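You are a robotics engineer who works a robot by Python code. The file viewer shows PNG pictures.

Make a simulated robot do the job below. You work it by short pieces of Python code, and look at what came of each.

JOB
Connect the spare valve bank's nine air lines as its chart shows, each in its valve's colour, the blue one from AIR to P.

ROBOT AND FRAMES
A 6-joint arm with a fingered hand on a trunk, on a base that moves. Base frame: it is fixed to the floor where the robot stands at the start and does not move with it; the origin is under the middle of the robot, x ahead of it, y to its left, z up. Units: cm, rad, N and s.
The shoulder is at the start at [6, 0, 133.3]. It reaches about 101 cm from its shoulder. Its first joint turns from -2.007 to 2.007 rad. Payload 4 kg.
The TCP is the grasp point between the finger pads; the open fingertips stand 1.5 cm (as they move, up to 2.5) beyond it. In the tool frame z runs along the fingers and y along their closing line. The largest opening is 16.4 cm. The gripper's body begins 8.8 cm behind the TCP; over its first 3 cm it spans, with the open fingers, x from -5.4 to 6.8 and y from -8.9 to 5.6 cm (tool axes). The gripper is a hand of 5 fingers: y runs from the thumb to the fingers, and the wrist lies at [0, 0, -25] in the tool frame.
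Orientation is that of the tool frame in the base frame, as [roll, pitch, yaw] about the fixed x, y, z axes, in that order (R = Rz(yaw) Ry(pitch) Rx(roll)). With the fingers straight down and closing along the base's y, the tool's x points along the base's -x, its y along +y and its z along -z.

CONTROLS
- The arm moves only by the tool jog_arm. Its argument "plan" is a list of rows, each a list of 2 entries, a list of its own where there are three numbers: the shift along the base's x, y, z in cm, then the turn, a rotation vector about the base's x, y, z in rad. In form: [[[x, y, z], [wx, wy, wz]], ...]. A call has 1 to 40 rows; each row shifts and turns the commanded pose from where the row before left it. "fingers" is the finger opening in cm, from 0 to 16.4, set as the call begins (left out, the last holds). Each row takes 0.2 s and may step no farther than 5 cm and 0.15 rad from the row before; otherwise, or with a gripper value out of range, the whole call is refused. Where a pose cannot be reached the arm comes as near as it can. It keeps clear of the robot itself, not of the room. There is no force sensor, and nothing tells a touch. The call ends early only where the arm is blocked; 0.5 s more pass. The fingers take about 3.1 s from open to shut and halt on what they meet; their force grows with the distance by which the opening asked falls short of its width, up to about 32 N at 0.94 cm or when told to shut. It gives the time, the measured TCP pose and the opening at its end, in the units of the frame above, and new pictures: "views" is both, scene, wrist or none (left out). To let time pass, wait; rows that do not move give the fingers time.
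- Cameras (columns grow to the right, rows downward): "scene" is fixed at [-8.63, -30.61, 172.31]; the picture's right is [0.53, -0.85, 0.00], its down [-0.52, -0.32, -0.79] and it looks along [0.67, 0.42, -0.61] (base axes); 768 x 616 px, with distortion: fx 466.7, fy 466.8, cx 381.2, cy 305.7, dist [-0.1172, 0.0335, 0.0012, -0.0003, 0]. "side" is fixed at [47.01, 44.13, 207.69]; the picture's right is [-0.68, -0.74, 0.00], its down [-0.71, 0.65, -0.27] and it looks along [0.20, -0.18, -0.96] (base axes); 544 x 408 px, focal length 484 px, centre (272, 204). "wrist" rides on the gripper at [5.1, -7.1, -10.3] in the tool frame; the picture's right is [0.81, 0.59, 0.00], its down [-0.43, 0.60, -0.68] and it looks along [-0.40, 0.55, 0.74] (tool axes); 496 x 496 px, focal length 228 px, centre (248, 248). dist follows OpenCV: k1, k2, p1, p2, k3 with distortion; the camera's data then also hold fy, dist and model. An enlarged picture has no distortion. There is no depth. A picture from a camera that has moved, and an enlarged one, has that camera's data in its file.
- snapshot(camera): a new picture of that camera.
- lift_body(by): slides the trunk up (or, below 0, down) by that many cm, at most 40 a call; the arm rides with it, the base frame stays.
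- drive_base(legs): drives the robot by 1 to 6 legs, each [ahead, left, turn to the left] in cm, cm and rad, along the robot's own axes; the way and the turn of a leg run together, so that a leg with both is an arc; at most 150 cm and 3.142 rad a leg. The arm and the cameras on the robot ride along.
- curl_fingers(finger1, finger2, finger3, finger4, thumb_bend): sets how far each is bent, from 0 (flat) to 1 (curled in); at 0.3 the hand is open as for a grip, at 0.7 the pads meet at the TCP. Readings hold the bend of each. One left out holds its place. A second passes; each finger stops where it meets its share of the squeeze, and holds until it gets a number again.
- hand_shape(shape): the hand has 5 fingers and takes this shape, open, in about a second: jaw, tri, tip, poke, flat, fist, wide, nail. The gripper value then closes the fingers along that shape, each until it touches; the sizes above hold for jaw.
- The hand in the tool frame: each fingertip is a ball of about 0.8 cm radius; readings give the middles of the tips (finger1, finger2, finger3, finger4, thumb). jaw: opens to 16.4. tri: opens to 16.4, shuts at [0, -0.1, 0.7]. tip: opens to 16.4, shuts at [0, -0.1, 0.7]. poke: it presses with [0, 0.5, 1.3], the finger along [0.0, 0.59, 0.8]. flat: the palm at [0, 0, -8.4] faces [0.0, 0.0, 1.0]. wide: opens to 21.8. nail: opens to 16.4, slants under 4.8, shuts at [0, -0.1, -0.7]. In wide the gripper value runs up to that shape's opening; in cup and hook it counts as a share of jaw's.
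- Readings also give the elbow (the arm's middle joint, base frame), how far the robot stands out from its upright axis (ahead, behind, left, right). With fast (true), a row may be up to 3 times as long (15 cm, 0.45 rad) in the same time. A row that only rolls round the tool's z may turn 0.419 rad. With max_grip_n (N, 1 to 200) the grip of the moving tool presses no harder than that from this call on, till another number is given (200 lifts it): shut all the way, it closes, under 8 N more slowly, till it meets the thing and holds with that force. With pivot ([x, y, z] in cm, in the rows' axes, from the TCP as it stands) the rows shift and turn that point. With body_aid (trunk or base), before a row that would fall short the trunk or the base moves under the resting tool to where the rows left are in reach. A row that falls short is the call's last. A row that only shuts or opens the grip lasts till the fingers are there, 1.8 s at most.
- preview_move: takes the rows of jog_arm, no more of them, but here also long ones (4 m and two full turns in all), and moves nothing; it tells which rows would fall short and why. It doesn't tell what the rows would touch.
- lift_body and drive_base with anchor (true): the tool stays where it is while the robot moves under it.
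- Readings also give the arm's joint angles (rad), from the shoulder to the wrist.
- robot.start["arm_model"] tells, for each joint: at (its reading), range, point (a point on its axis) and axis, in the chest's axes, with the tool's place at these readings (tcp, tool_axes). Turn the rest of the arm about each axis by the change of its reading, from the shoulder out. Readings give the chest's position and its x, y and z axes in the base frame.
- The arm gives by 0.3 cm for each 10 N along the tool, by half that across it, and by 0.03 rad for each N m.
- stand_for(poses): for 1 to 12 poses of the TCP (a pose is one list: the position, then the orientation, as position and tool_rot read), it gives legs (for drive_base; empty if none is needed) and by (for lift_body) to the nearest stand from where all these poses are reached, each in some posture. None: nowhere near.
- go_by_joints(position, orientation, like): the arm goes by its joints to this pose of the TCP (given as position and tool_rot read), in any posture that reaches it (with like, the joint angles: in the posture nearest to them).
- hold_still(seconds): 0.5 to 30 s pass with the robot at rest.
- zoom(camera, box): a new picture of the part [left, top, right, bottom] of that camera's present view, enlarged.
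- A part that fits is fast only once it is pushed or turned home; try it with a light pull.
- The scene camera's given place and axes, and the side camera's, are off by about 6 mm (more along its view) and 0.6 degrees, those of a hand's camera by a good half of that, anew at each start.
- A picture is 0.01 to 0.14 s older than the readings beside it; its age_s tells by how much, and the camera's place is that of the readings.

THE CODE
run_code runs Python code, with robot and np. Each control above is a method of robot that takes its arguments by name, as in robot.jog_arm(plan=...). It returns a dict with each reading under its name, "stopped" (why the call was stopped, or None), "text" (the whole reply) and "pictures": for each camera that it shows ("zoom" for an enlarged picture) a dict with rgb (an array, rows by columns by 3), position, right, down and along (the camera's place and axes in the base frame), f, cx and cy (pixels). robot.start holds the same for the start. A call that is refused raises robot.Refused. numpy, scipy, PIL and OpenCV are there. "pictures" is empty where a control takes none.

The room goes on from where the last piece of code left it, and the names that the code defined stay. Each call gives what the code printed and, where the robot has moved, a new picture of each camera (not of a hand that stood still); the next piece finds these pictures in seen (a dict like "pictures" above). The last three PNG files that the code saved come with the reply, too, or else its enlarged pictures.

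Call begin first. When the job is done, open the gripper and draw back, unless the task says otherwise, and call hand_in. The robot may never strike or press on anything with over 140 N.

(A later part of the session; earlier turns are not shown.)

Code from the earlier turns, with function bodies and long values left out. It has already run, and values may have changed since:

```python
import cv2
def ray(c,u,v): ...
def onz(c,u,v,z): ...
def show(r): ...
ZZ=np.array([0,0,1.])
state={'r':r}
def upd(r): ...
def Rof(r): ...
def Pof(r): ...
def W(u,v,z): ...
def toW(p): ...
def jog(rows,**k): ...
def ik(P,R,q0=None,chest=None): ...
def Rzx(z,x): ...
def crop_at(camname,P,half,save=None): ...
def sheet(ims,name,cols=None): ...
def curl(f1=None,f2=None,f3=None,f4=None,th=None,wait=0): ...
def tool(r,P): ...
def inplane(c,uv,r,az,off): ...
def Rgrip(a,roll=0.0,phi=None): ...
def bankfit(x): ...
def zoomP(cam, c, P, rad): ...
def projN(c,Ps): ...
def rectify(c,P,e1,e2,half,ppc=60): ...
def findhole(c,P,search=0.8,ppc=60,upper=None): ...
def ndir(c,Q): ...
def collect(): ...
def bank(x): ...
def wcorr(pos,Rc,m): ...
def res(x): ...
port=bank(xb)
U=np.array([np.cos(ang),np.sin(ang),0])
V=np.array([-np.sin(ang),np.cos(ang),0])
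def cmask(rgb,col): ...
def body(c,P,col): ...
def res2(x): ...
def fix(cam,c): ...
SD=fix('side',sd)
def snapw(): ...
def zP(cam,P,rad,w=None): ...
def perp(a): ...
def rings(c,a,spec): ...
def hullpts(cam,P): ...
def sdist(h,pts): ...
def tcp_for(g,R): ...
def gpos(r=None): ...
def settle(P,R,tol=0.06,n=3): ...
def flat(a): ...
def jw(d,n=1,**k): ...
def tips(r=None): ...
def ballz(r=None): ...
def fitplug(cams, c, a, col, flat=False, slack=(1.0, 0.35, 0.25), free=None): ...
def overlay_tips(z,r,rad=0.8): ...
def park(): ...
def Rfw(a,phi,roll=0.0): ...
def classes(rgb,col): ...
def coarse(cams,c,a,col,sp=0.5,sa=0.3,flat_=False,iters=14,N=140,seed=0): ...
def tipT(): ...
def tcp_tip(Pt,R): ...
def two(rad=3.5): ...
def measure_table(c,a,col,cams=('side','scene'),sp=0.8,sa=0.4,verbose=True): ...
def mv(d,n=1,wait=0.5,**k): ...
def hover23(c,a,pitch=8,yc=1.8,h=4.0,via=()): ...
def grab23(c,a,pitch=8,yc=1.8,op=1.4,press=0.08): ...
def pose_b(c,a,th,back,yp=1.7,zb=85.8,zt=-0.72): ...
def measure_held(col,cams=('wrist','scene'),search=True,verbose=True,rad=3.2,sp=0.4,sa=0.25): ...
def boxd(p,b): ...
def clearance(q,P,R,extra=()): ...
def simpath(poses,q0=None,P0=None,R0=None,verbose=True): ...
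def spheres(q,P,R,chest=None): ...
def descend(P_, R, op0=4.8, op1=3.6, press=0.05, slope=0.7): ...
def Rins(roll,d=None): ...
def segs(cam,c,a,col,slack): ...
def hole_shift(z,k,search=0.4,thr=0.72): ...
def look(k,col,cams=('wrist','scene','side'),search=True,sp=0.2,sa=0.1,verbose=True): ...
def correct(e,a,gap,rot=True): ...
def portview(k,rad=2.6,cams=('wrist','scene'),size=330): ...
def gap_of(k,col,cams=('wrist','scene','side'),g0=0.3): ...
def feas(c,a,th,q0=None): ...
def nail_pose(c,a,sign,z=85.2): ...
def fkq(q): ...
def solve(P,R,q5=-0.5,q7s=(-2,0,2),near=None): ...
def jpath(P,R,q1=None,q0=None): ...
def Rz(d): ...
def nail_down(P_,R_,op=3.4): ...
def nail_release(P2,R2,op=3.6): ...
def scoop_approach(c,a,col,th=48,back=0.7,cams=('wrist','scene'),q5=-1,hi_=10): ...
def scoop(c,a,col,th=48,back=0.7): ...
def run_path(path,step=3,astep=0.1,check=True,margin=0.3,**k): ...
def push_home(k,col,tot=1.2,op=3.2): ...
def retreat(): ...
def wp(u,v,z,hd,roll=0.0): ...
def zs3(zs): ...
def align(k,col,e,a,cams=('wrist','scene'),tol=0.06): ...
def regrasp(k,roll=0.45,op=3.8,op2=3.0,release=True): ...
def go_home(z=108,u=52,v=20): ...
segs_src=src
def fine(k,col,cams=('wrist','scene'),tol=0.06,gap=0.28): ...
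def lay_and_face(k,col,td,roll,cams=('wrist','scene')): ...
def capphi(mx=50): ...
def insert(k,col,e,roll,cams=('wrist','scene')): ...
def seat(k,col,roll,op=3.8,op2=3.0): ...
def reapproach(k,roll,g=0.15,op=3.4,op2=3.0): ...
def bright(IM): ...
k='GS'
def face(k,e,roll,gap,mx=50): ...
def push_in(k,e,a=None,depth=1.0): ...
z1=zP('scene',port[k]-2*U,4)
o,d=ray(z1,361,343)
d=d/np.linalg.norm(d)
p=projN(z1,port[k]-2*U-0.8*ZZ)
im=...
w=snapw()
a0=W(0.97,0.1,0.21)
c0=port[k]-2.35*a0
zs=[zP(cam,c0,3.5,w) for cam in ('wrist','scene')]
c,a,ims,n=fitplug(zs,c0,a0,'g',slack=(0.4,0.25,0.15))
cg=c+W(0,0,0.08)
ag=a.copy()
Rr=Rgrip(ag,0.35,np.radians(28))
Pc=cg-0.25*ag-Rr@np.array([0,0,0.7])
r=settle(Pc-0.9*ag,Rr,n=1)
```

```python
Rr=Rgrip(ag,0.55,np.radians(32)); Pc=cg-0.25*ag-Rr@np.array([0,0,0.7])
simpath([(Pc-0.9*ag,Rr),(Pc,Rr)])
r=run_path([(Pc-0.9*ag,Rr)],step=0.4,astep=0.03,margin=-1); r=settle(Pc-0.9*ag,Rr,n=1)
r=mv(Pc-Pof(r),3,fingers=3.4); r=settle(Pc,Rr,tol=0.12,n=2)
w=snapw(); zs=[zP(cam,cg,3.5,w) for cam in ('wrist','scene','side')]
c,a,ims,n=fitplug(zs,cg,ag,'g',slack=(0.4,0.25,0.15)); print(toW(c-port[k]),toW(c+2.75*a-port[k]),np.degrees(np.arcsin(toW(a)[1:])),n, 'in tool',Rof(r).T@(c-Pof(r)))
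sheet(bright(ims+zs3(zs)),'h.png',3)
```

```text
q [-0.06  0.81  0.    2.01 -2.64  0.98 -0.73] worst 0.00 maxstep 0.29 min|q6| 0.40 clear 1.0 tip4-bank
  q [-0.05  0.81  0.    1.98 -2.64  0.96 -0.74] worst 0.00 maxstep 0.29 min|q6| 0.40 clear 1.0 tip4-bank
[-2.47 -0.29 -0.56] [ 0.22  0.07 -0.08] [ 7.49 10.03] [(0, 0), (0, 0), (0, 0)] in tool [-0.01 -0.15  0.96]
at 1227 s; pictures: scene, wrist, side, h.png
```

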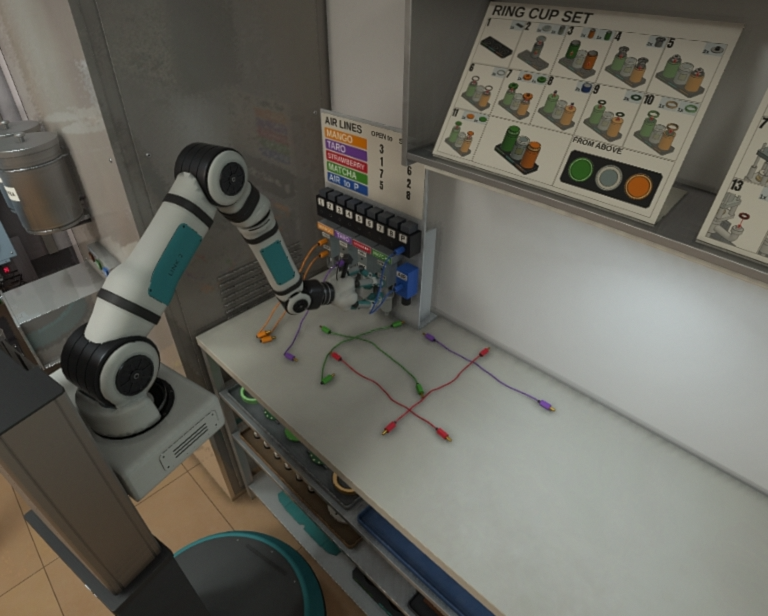

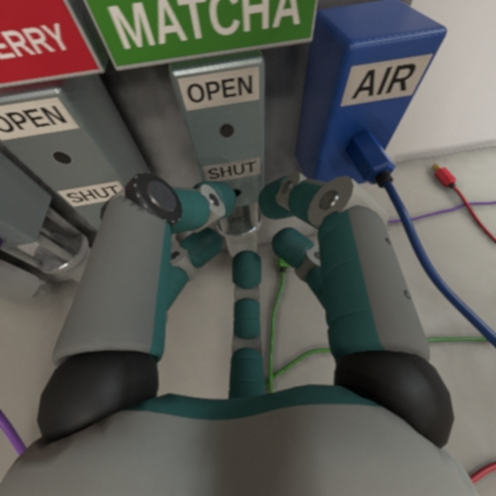

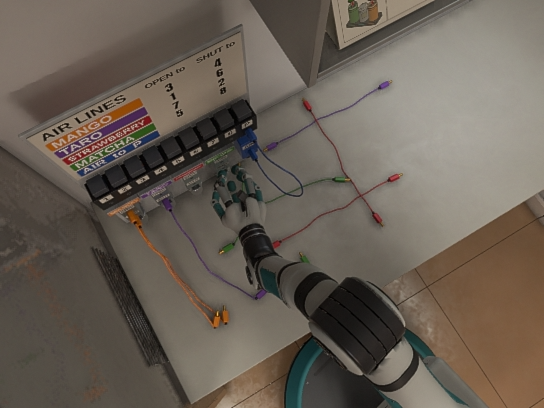

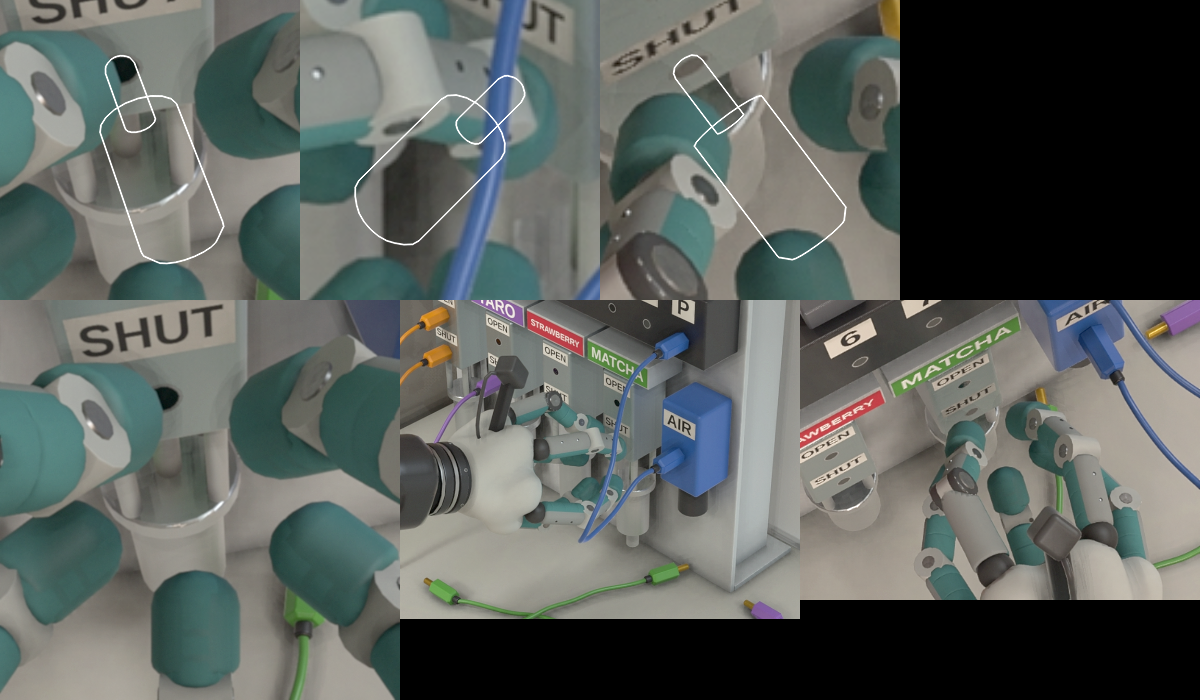

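```python
r=retreat(); r=go_home(u=48,v=14,z=112)
state['pinh']=36; state['pins']=0.45
z1=zP('side',W(58,42,86),22); z2=zP('scene',W(56,42,88),20)
sheet([cv2.resize(z1['rgb'],None,fx=1.5,fy=1.5),z2['rgb']],'h.png')
```

```text
at 1238 s; pictures: scene, wrist, side, h.png
```

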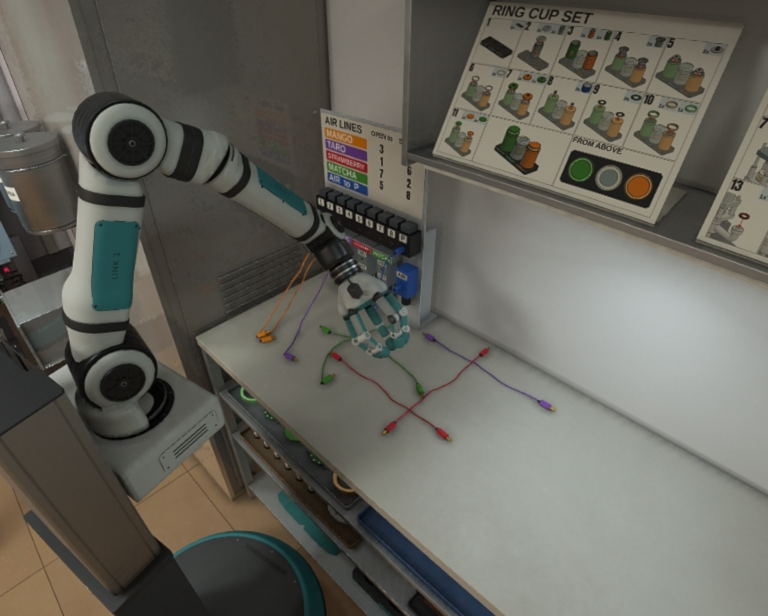

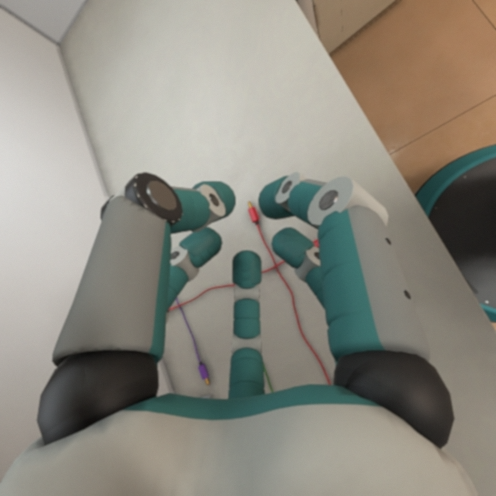

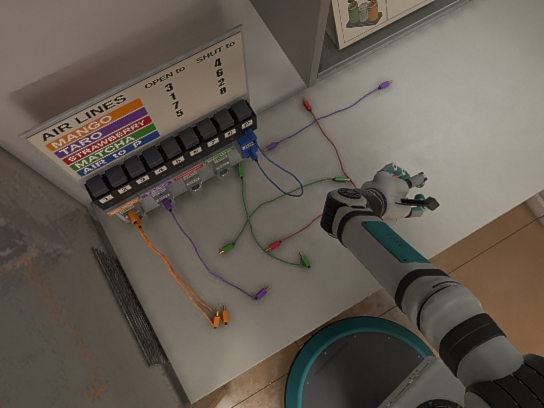

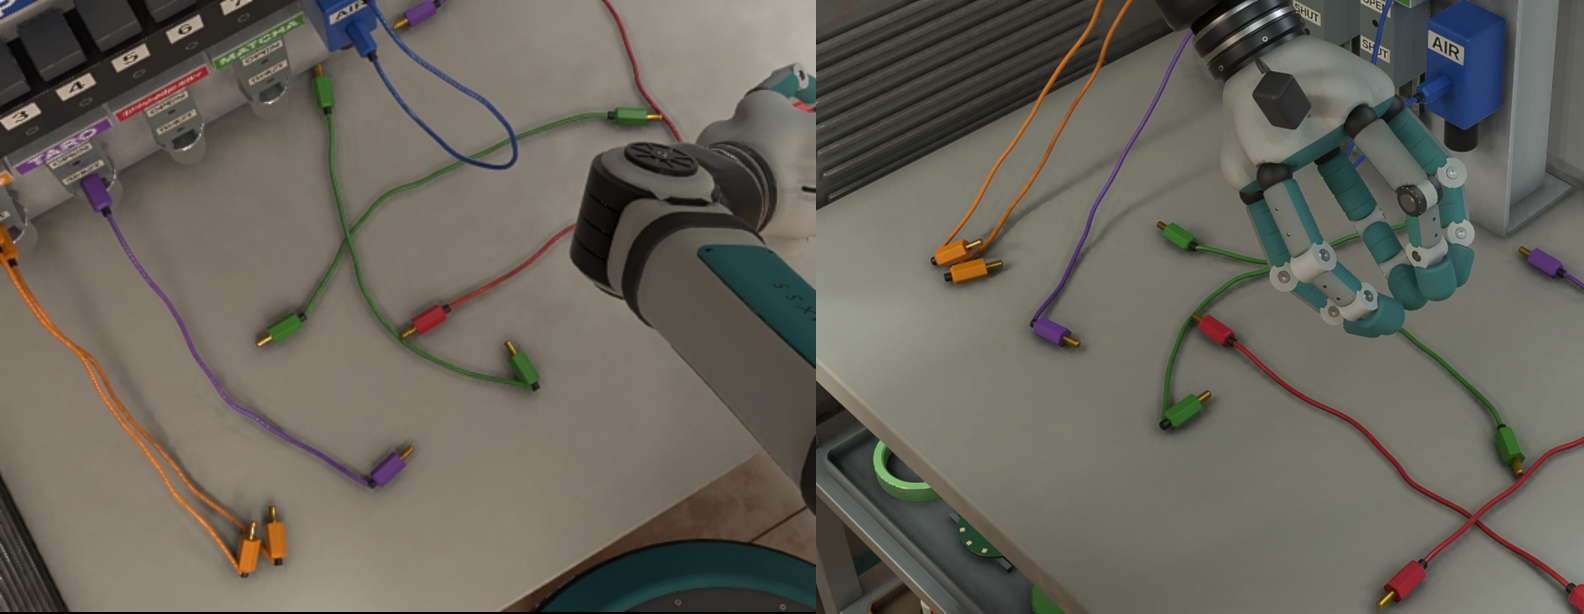

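```python
z1=zP('side',W(50,33,86),6)
def px(z,x,y,sc=1.0): return toW(onz(z,x/sc,y/sc,85.72))
p0=toW(onz(SD,305,261,85.72)); print(p0)
c,a,ims=measure_table(W(*p0),U,'g',cams=('side','scene'),sp=0.8,sa=0.4)
cn,an=c,a
for s in (1,-1):
    P_,R_=nail_pose(c,a,s); print(s,[solve(P_,R_,q5=-0.1,q7s=(q,)) for q in (-2,2)],'thumb at',toW(P_+R_@np.array([0,-2.5,0])),'f1,f4',toW(P_+R_@np.array([11,-3.5,0])),toW(P_+R_@np.array([-11,-3.5,0])))
sheet(ims+[z1['rgb']],'h.png')
```

```text
[48.81 36.43 85.72]
plug [48.67 36.37 85.71] [ 1.    0.01 -0.  ] [(162, 60), (165, 41)] score 11.7
1 [None, array([ 0.18,  0.68,  0.  ,  2.09, -0.  ,  0.37,  1.59])] thumb at [48.64 38.77 85.2 ] f1,f4 [59.63 39.91 85.2 ] [37.63 39.63 85.2 ]
-1 [array([ 0.18,  0.68,  0.  ,  2.09, -0.  ,  0.37, -1.55]), None] thumb at [48.71 33.97 85.2 ] f1,f4 [37.72 32.83 85.2 ] [59.72 33.11 85.2 ]
at 1238 s; pictures: h.png
```

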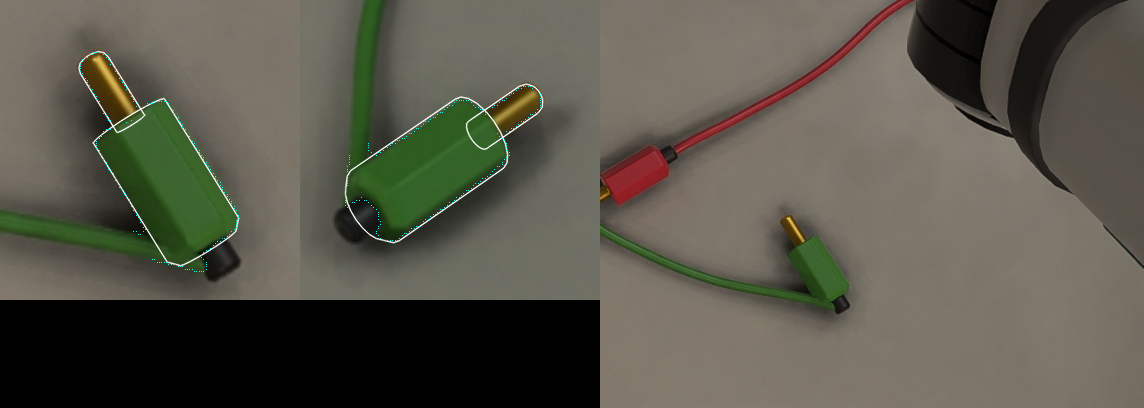

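```python
def nail_go(c,a,sign,col,q7,hi_=12,cams=('wrist','scene'),twist=0):
    P_,R_=nail_pose(c,Rz(twist)@a,sign); q1=solve(P_+hi_*ZZ,R_,q5=-0.1,near=q7)
    run_path(jpath(P_+hi_*ZZ,R_,q1),step=3,astep=0.12)
    if state['r']['shape']!='nail': upd(robot.hand_shape(shape='nail'))
    r=mv([0,0,0],1,fingers=3.4,max_grip_n=5)
    r=run_path([(P_+5*ZZ,R_)],margin=-2); r=settle(P_+5*ZZ,R_,n=1)
    return measure_table(c,a,col,cams=cams,sp=0.2,sa=0.08)
c,a,ims=nail_go(cn,an,-1,'g',-1.55)
P_,R_=nail_pose(cn*0.5+c*0.5,an,-1)
r=nail_down(P_,R_,op=3.2)
sheet(ims+two(),'h.png',4)
```

```text
plug [48.73 36.39 85.71] [ 1.   -0.01  0.02] [(310, 0), (163, 20)] score 7.6
down [-0.08 -0.13 -0.04] [0.99 0.82 0.94 0.9  0.88]
w 1.38 [0.12, 0.72, 0.72, 0.13, 0.61]
w 1.37
at 1258 s; pictures: scene, wrist, side, h.png
```

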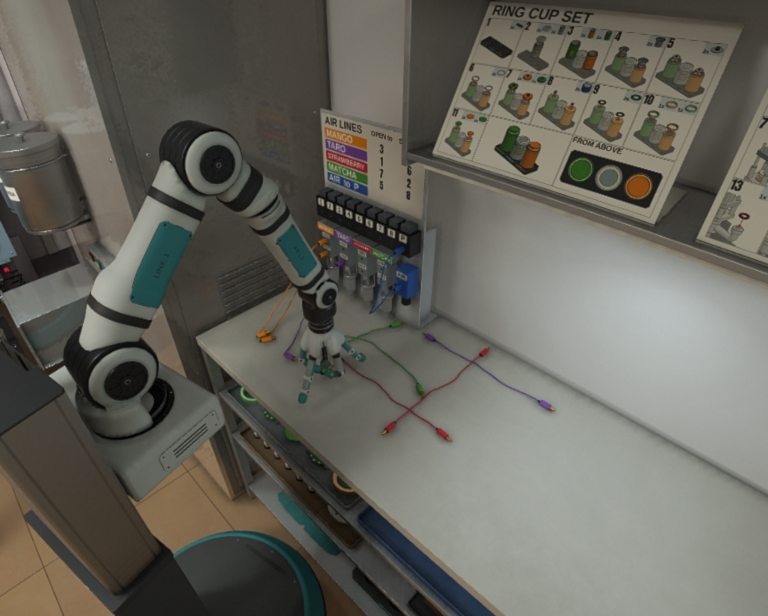

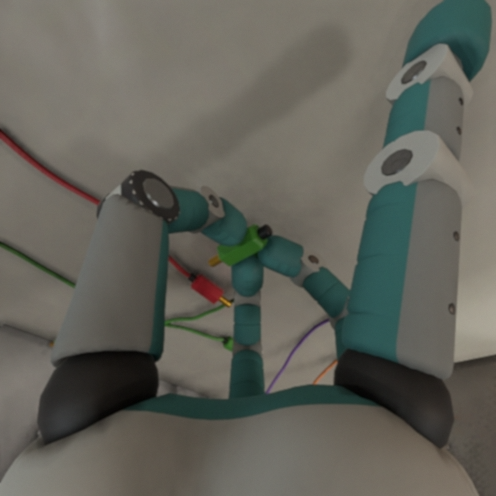

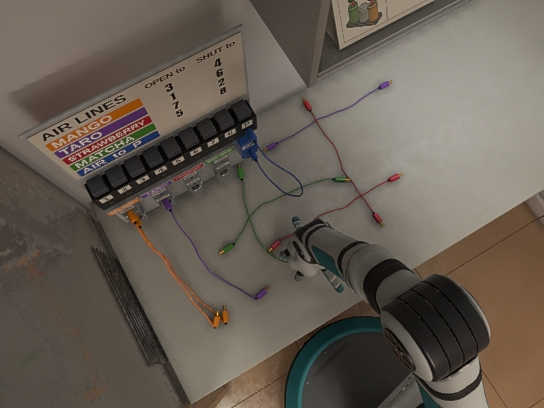

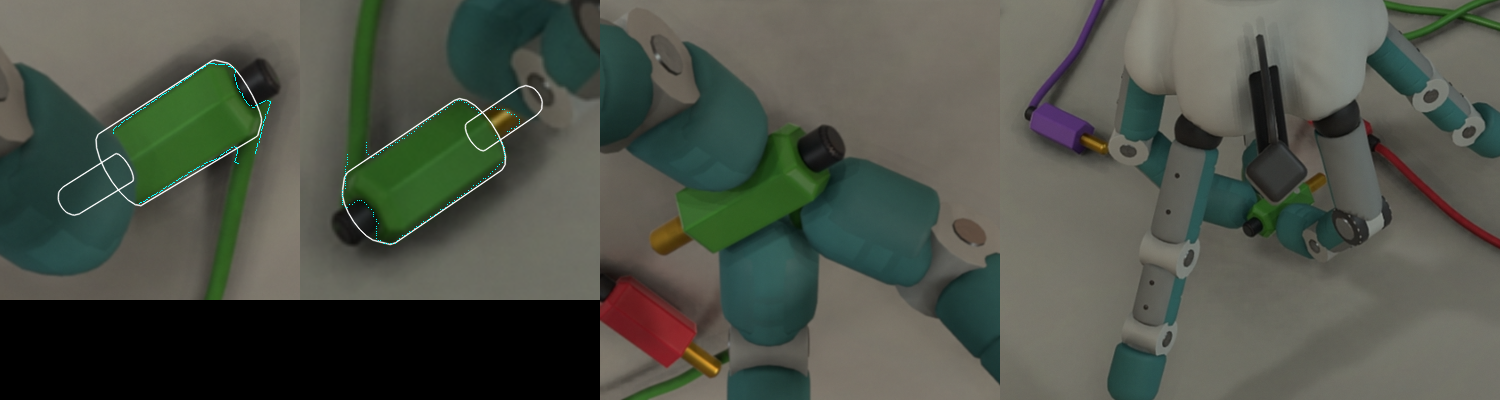

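```python
def nail_place(u,v,d,sign,col,via=None,z=3.3):
    P2,R2=nail_pose(W(u,v,0),d,sign)
    r=run_path((via or [])+[(P2+z*ZZ,R2)],step=1.2,astep=0.08,margin=-1); print('w',r['gripper_width'])
    r=nail_release(P2,R2)
    r=run_path([(Pof(r)+6*ZZ,R2)]); r=upd(robot.hand_shape(shape='jaw')); r=mv([0,0,0],1,fingers=4.8,max_grip_n=8)
    return measure_table(W(u,v,0),d,col,cams=('scene',),sp=0.8,sa=0.4)
c,a,ims=nail_place(47,27,-V,-1,'g')
sheet(ims,'h.png')
```

```text
w 1.35
plug [46.41 26.69 85.72] [ 0.55 -0.84  0.01] [(166, 63)] score 6.3
at 1272 s; pictures: scene, wrist, side, h.png
```

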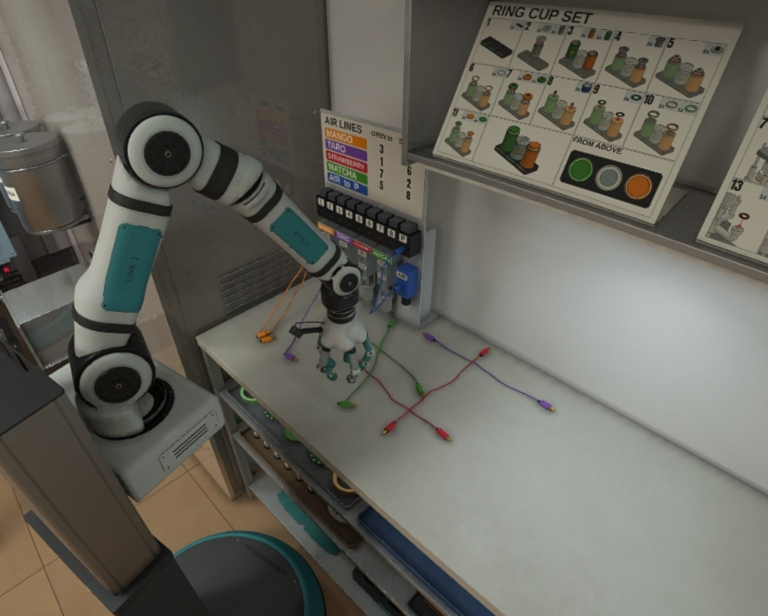

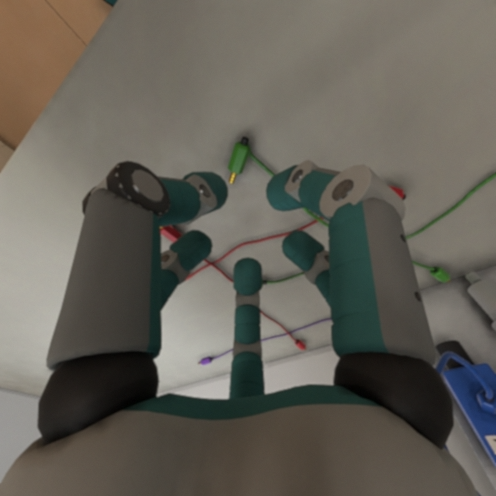

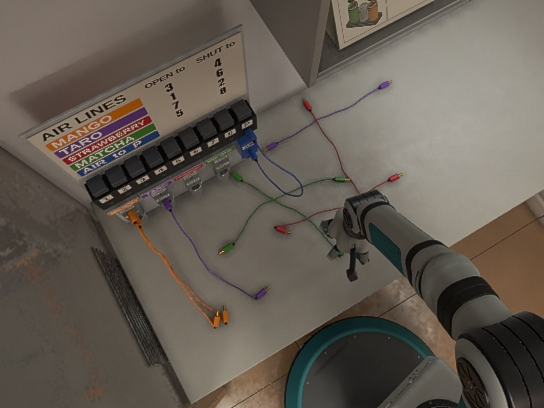

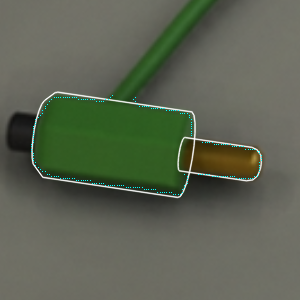

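```python
cg,ag=c,a
for th in (48,54):
    P_,Rb=pose_b(cg,ag,th,0.7,zb=85.9,zt=0.7); print(th,solve(P_,Rb,q5=-1.5),solve(P_+10*ZZ,Rb,q5=-1.5),feas(cg,ag,th))
c,a,ims=scoop_approach(cg,ag,'g',th=54,q5=-1.5)
sheet(ims+two(),'h.png',4)
```

```text
48 [-0.02  0.75  0.    2.37 -1.9   0.83 -0.03] [-0.02  0.41  0.    2.47 -1.68  0.78 -0.35] ((np.float64(0.5017290934252894), 139, array([-0.01,  1.3 ,  0.  ,  2.02, -2.06,  0.91,  0.21])), array([ 36.18,  42.29, 104.36]))
54 [-0.07  0.82  0.    2.35 -1.89  0.95  0.03] [-0.07  0.47  0.    2.48 -1.72  0.9  -0.24] ((np.float64(0.41121009116070795), 133, array([-0.07,  1.18,  0.  ,  2.13, -1.98,  1.  ,  0.19])), array([ 35.18,  43.82, 102.38]))
plug [46.44 26.77 85.7 ] [ 0.56 -0.83 -0.01] [(208, 102), (154, 64)] score 9.6
at 1280 s; pictures: scene, wrist, side, h.png
```

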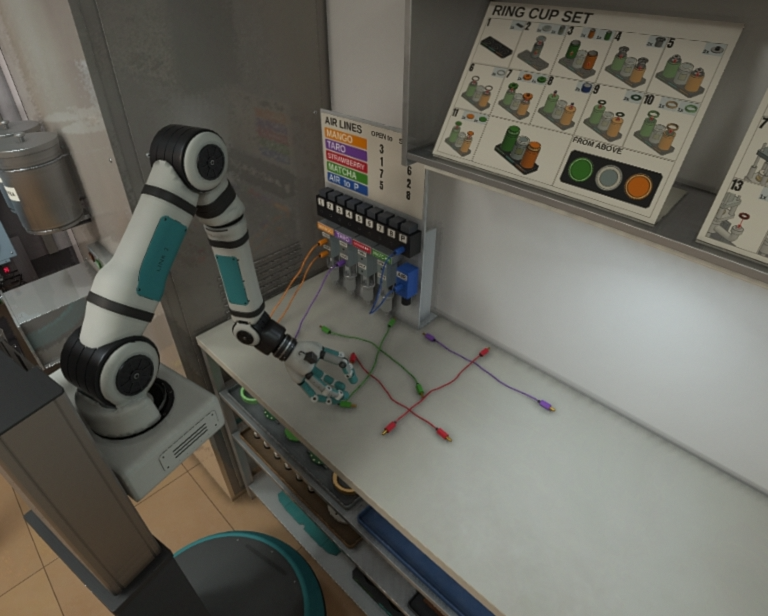

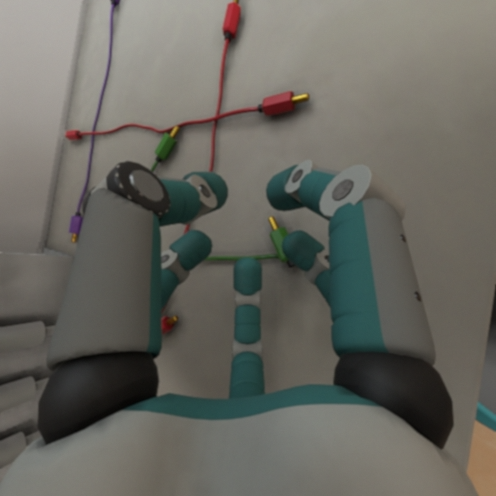

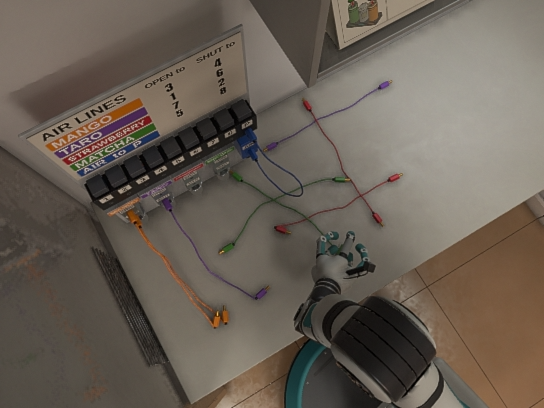

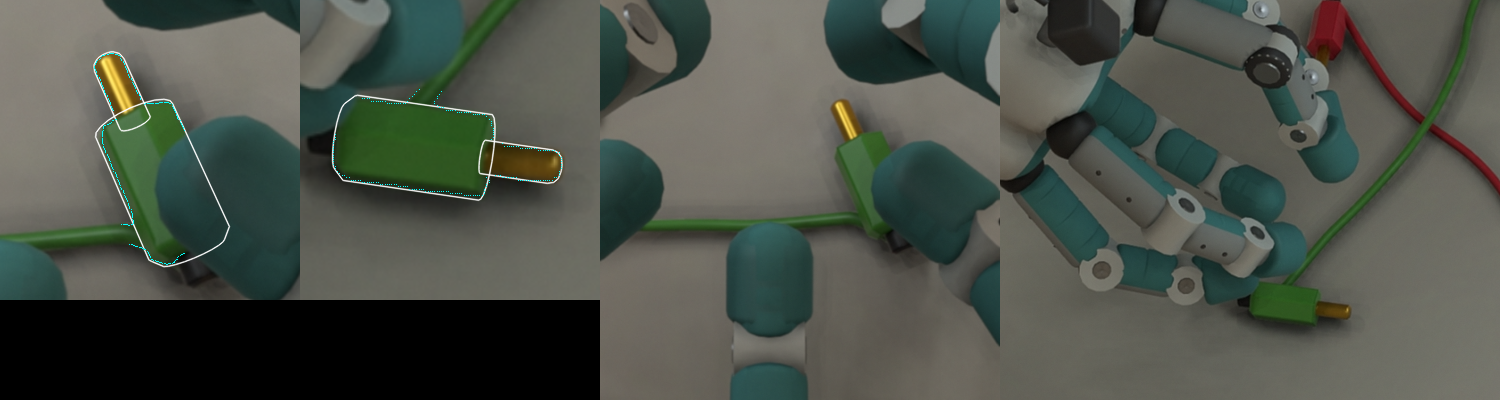

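```python
r=mv([0,0,8],3)
c,a,ims=nail_go(c,a,-1,'g',-0.5)
P_,R_=nail_pose(c+0.2*a,a,-1)
r=nail_down(P_,R_,op=3.2); t1=two()
c,a,ims2=nail_place(43,20,-0.55*U-0.83*V,-1,'g')
sheet(ims+t1+ims2,'h.png',5)
```

```text
plug [46.54 26.67 85.72] [ 0.54 -0.84  0.  ] [(265, 0), (112, 58)] score 6.9
down [-0.01 -0.02 -0.01] [1.16 0.91 1.   1.57 1.03]
w 1.38 [0.12, 0.73, 0.73, 0.0, 0.6]
w 1.37
w 1.37
plug [42.89 20.3  85.72] [-0.52 -0.86  0.  ] [(189, 55)] score 5.6
at 1317 s; pictures: scene, wrist, side, h.png
```

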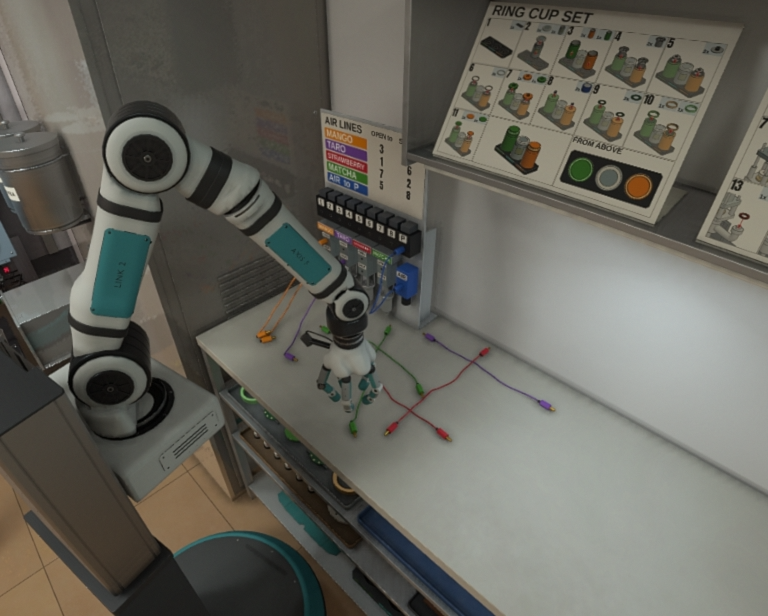

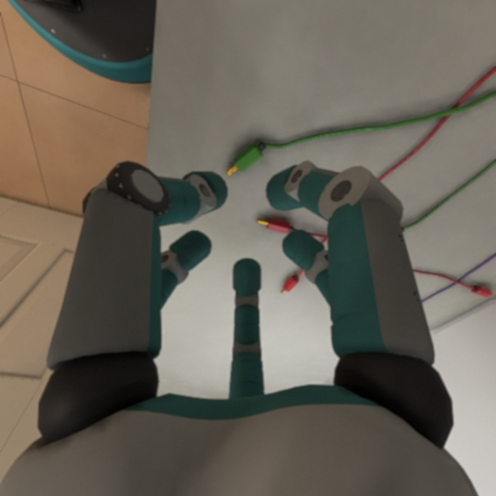

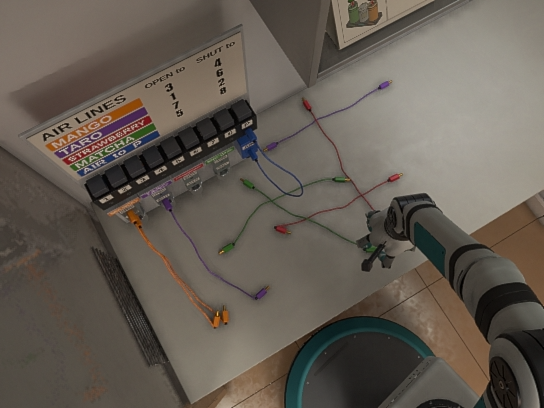

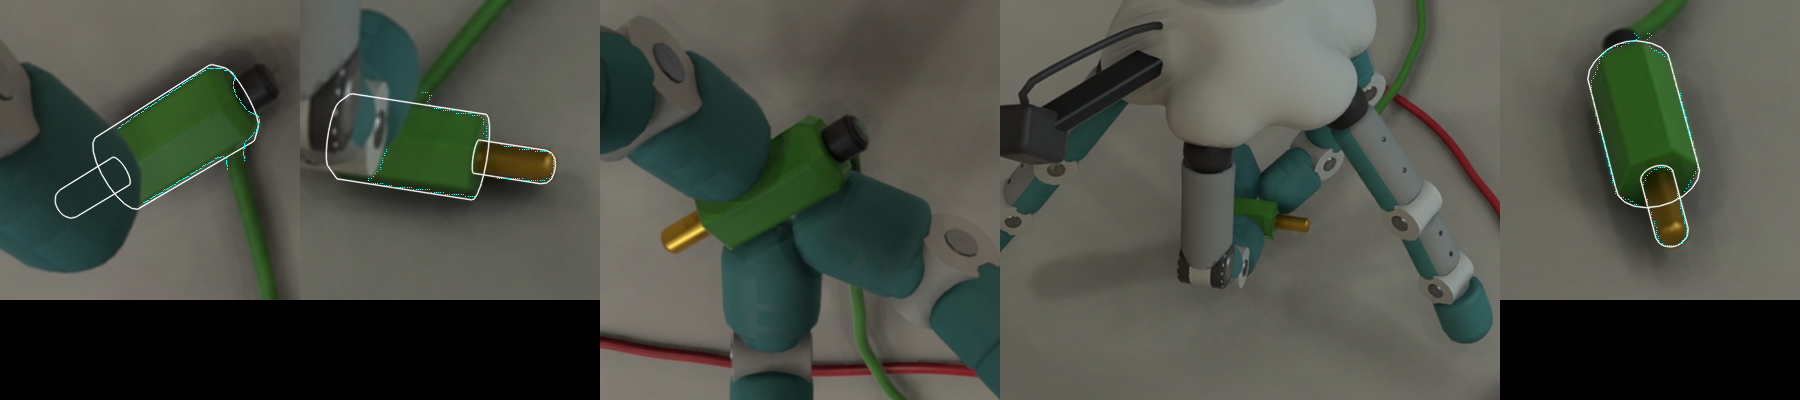

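```python
cg,ag=c,a
for th in (48,54):
    P_,Rb=pose_b(cg,ag,th,0.7,zb=85.9,zt=0.7); print(th,solve(P_,Rb,q5=-1),solve(P_+7*ZZ,Rb,q5=-1),feas(cg,ag,th))
```

```text
48 [ 0.19  0.88  0.    1.91 -0.8   1.06 -0.34] [ 0.19  0.71  0.    1.98 -0.76  1.13 -0.42] ((np.float64(0.4551839649590971), 146, array([ 0.19,  1.54,  0.  ,  1.4 , -0.87,  0.96, -0.21])), array([ 52.56,  36.26, 104.36]))
54 [ 0.15  0.95  0.    1.85 -0.81  1.16 -0.31] [ 0.15  0.77  0.    1.93 -0.79  1.23 -0.38] ((np.float64(0.3316258737570057), 139, array([ 0.15,  1.41,  0.  ,  1.51, -0.86,  1.08, -0.21])), array([ 53.51,  37.83, 102.38]))
at 1317 s; pictures: none, as the robot has not moved
```

```python
c,a,ims=scoop_approach(cg,ag,'g',th=54,hi_=8)
c2,a2,ims2,zs=scoop(c,a,'g',th=54)
show(state['r'])
sheet(ims+ims2+two(),'h.png',4)
```

```text
plug [42.91 20.23 85.71] [-0.52 -0.85  0.  ] [(201, 112), (200, 52)] score 9.2
down [ 0.03 -0.05  0.36] [3.32 1.2  1.08 3.32 4.77]
w 0.0 [0.65, 0.65, 0.65, 0.65, 0.7]
w 0.0 [0.66, 0.65, 0.66, 0.67, 0.7]
held c [0.05 0.4  2.22] phi 31.5 yaw -2.1 [(0, 58), (109, 55)] score 4.8 | tip W [41.01 16.72 88.37] [-0.48 -0.87 -0.07]
t 1334.7 pos [46.56, 10.75, 90.19] rot [-2.195, 0.004, 2.382] w 0.0 stop None
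  bend [0.66, 0.65, 0.66, 0.67, 0.7] tips [[1.01, -0.49, 1.1], [0.9, 0.47, 1.06], [-0.98, 0.89, 1.1], [-1.04, -0.31, 0.97], [0.01, -0.81, 0.77]]
  q [0.161, 0.878, 0.0, 1.883, -0.812, 1.185, -0.333]
at 1335 s; pictures: scene, wrist, side, h.png
```

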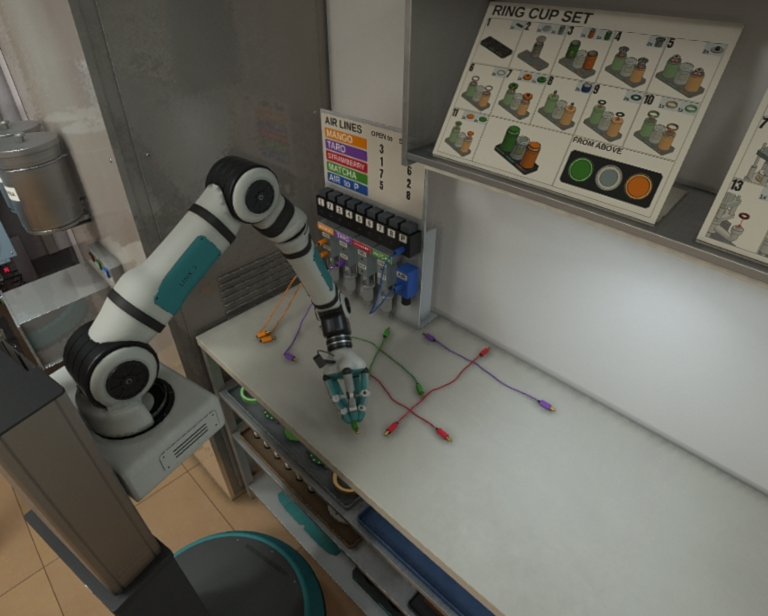

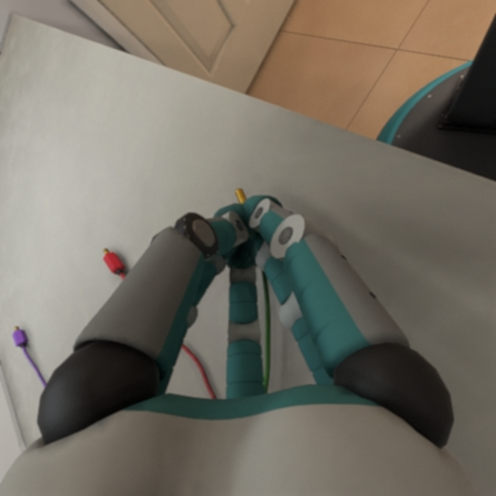

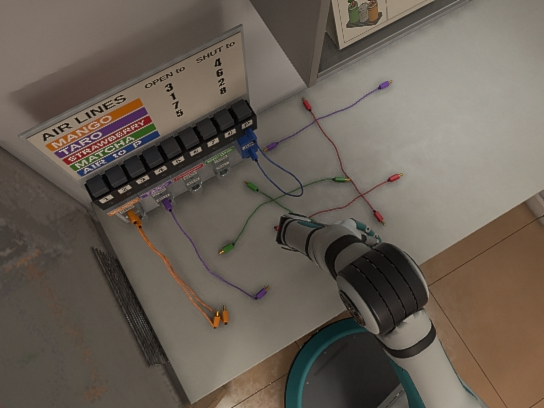

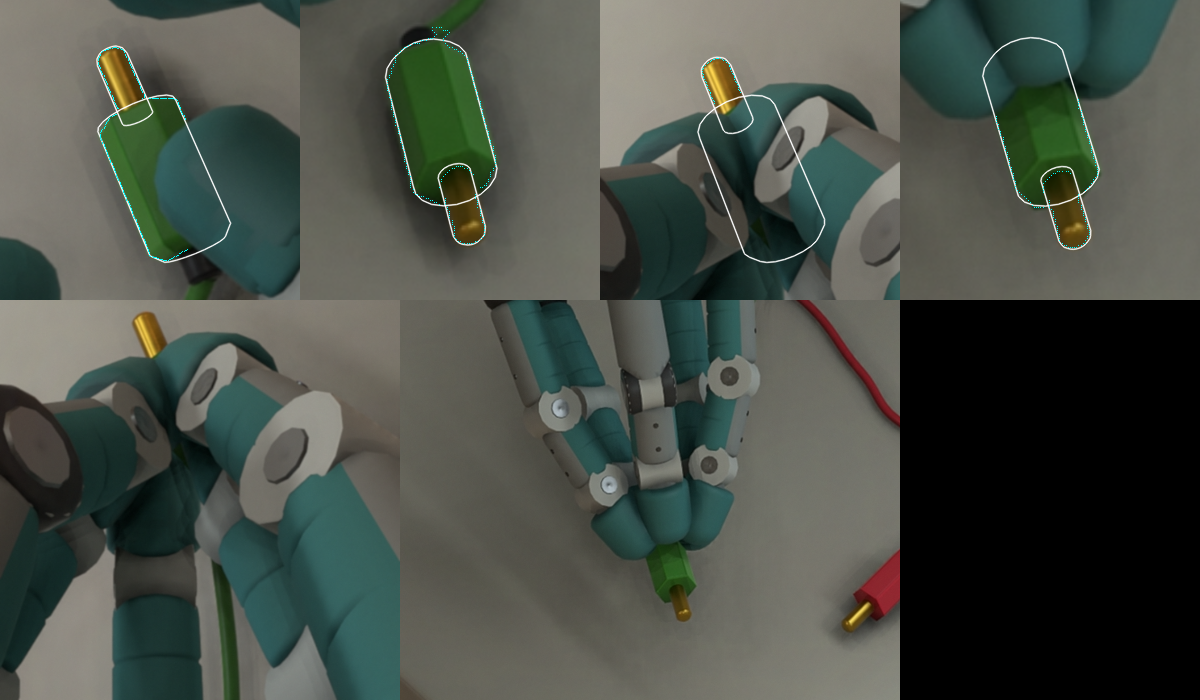

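```python
path=[wp(50,20,97,-85),wp(56,26,110,-55)]
r=run_path(path,step=1.5,astep=0.06); r=upd(robot.hold_still(seconds=0.5))
c2,a2,ims2,zs=measure_held('g')
r=run_path([wp(59,30,125,-25)],step=1.5,astep=0.06); r=upd(robot.hold_still(seconds=1.0)); print(r['bend'])
c2,a2,ims3,zs=measure_held('g')
sheet(ims2+ims3,'h.png')
```

```text
held c [0.04 0.52 2.27] phi 34.1 yaw -4.8 [(0, 60), (102, 68)] score 4.8 | tip W [ 56.01  26.   110.  ] [ 0.61 -0.79  0.04]
[0.66, 0.65, 0.66, 0.67, 0.7]
held c [-0.25  0.8   2.51] phi 38.8 yaw 0.1 [(0, 63), (102, 81)] score 3.2 | tip W [ 59.02  29.97 124.91] [ 0.86 -0.5   0.08]
at 1344 s; pictures: scene, wrist, side, h.png
```

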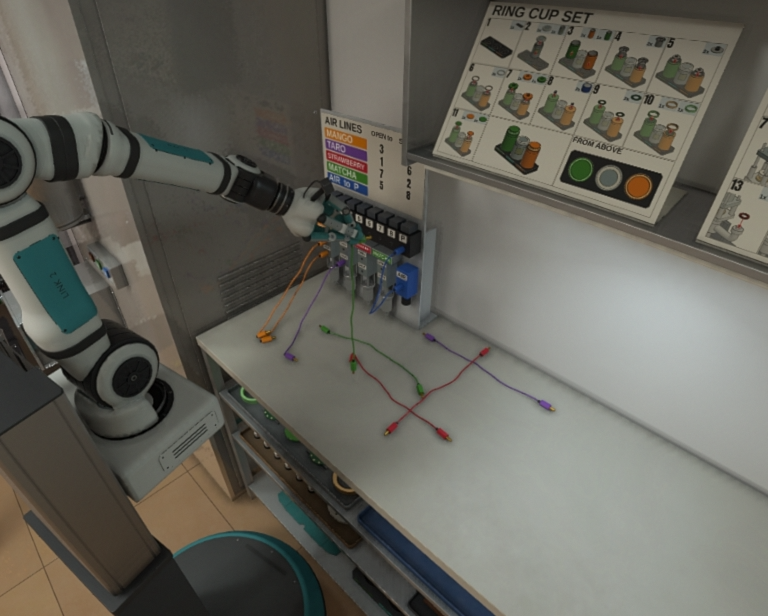

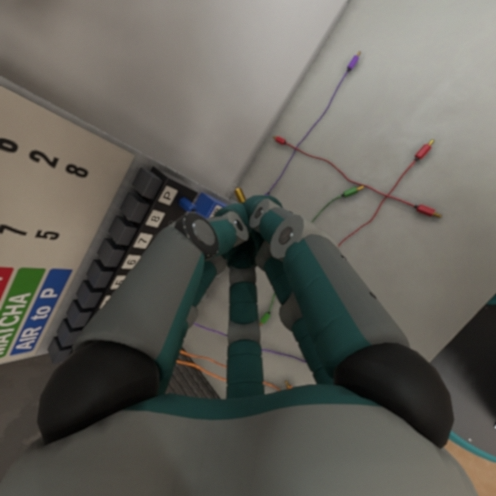

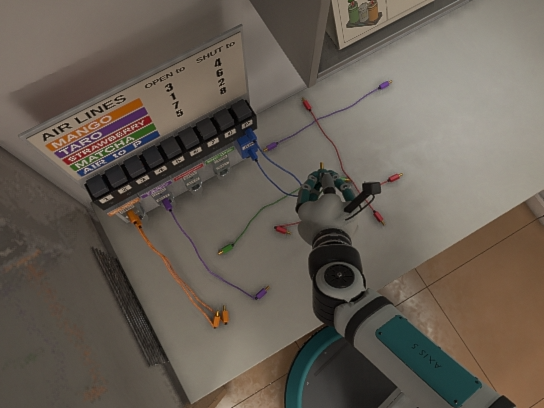

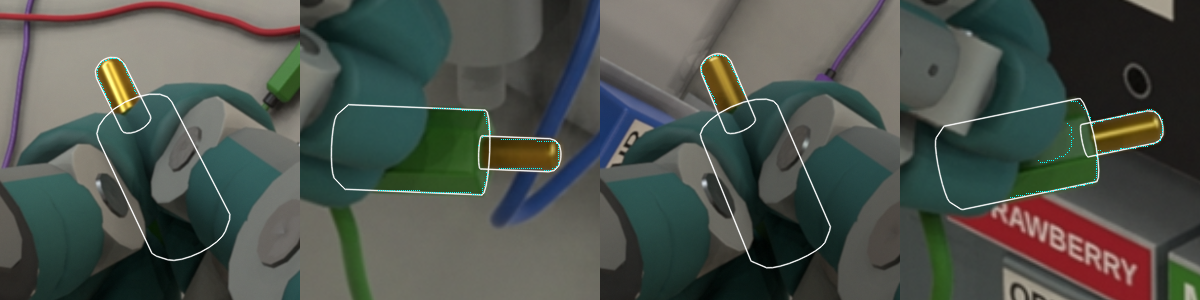

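```python
def lay_and_face(k,col,td,roll,cams=('wrist','scene'),ztd=126,hd=-15):
    vp=toW(port[k])[1]; zp=port[k][2]; R1=Rins(roll)
    path=[wp(td[0],td[1],ztd,hd),wp(td[0]+3,td[1]+0.7*(vp-td[1])+2,ztd-7,hd*0.6,roll*0.7),wp(td[0]+8,vp+1,110,0,roll),(tcp_tip(port[k]-6*U+1*ZZ,R1),R1),(tcp_tip(port[k]-3*U,R1),R1)]
    simpath(path)
    r=run_path(path[:1],step=1.5,astep=0.06); r=upd(robot.hold_still(seconds=2))
    r=run_path(path[1:],step=1.5,astep=0.04); r=upd(robot.hold_still(seconds=0.7))
    state['pinh']=32; state['pins']=0.5
    e,a,ims,zs=look(k,col,cams=cams,search=False); e,a,ims,zs=look(k,col,cams=cams,search=False)
    return e,a,ims,zs
e,a,ims,zs=lay_and_face(k,'g',(55,29),0.45,ztd=124,hd=-40)
sheet(ims+zs3(zs),'h.png',4)
```

```text
q [-0.06 -0.25  0.    2.29 -1.06  0.83 -1.52] worst 0.00 maxstep 0.07 min|q6| 0.71 clear 15.6 tip4-shelf
  q [-0.34  0.04  0.    2.21 -1.21  0.93 -1.52] worst 0.00 maxstep 0.07 min|q6| 0.71 clear 15.6 tip4-shelf
  q [-0.25  0.18  0.    2.3  -1.75  0.64 -1.38] worst 0.00 maxstep 0.11 min|q6| 0.64 clear 15.6 tip4-shelf
  q [-0.15  0.54  0.    2.1  -2.05  0.65 -1.1 ] worst 0.00 maxstep 0.11 min|q6| 0.64 clear 8.7 tip0-bank
  q [-0.13  0.61  0.    2.   -2.05  0.62 -1.13] worst 0.00 maxstep 0.11 min|q6| 0.62 clear 5.7 tip0-bank
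tip-hole [-2.96  0.08  0.4 ] dir deg v 0.9 z 0.8 [(0, 69), (35, 31)] sc 0.0 wr0.09  offs 0.01 | c_t [-0.13  0.58  2.5 ]
tip-hole [-2.96  0.09  0.41] dir deg v 1.0 z 1.1 [(0, 70), (34, 30)] sc 0.0 wr0.09  offs 0.01 | c_t [-0.13  0.59  2.5 ]
at 1357 s; pictures: scene, wrist, side, h.png
```

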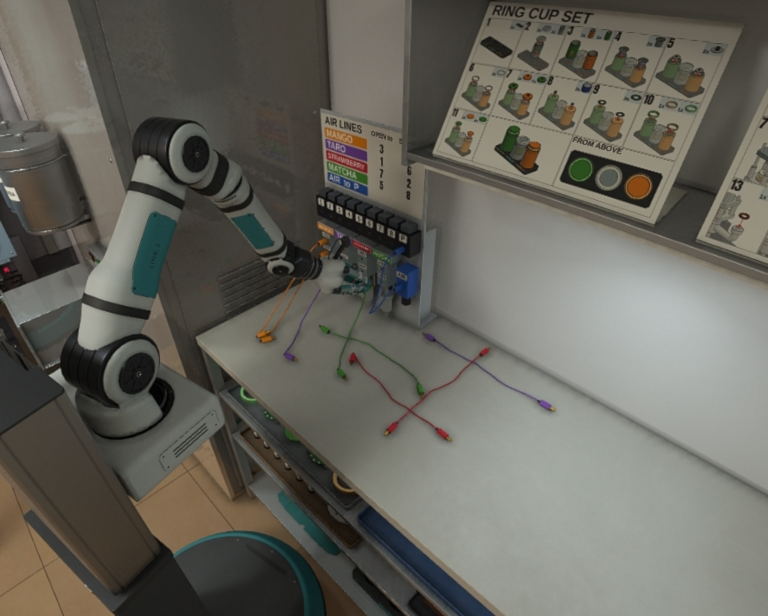

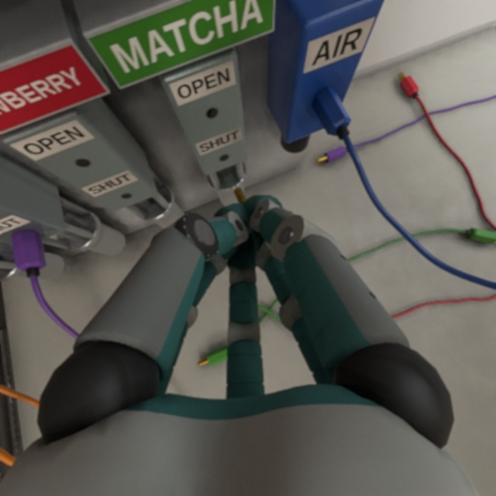

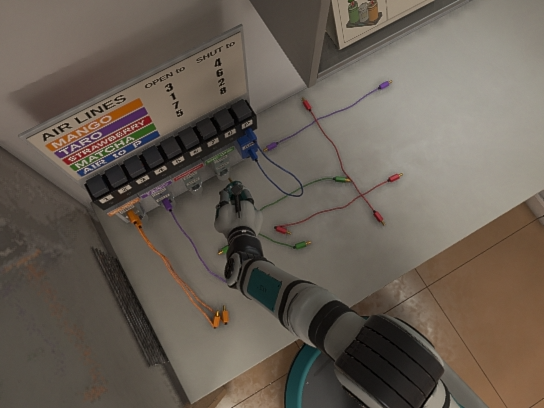

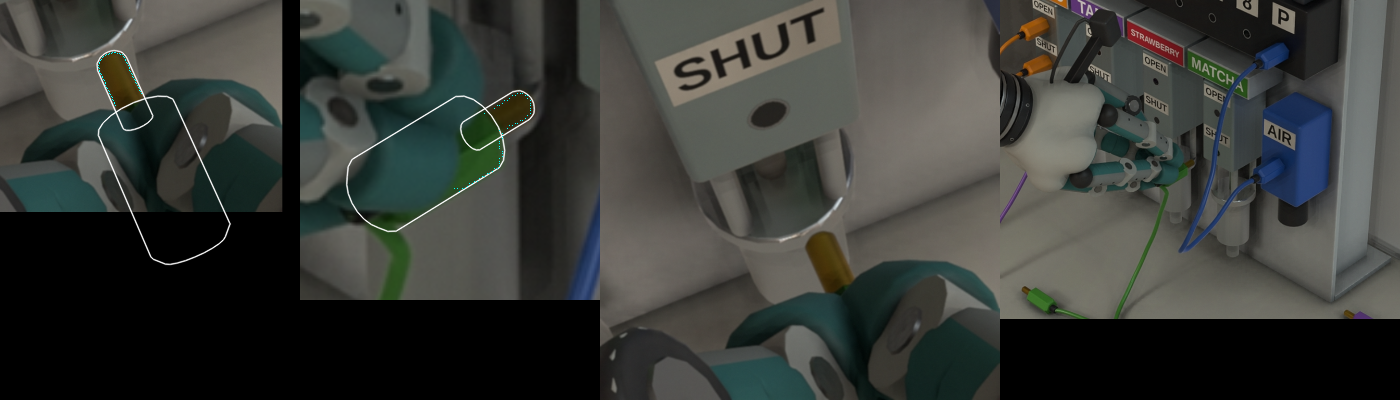

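```python
src=segs_src.replace("    out=[]\n","    out=[]\n    for oc in state.get('occ',''): teal=teal|cmask(rgb,oc)\n",1)
exec(src); segs_src=src
state['occ']='b'
face(k,e,0.3,1.0); e,a,ims,zs=look(k,'g',cams=('wrist','scene','side'),search=False); IM=ims
mv(W(-0.55-e[0],-e[1],-e[2]),2); e,a,ims,zs=look(k,'g',cams=('wrist','scene','side'),search=False); IM+=ims
mv(W(-0.2-e[0],-e[1],-e[2]),1); e,a,ims,zs=look(k,'g',cams=('wrist','scene','side'),search=False); IM+=ims
sheet(bright(IM),'h.png',3)
```

```text
tip-hole [-1.17 -0.01  0.02] dir deg v 1.1 z 1.3 [(0, 69), (28, 29), (0, 54)] sc 0.0 wr0.08 si0.01  offs 0.02 | c_t [-0.05  0.65  2.5 ]
tip-hole [-0.47  0.05 -0.04] dir deg v 0.8 z 1.3 [(0, 69), (29, 24), (0, 58)] sc 0.0 wr0.17 si0.01  offs 0.06 | c_t [-0.15  0.58  2.54]
tip-hole [-0.18 -0.01 -0.22] dir deg v 0.1 z -10.4 [(0, 60), (30, 5), (0, 44)] sc 0.0 wr0.01 si0.03  offs 0.10 | c_t [-0.    0.39  2.32]
at 1362 s; pictures: scene, wrist, side, h.png
```

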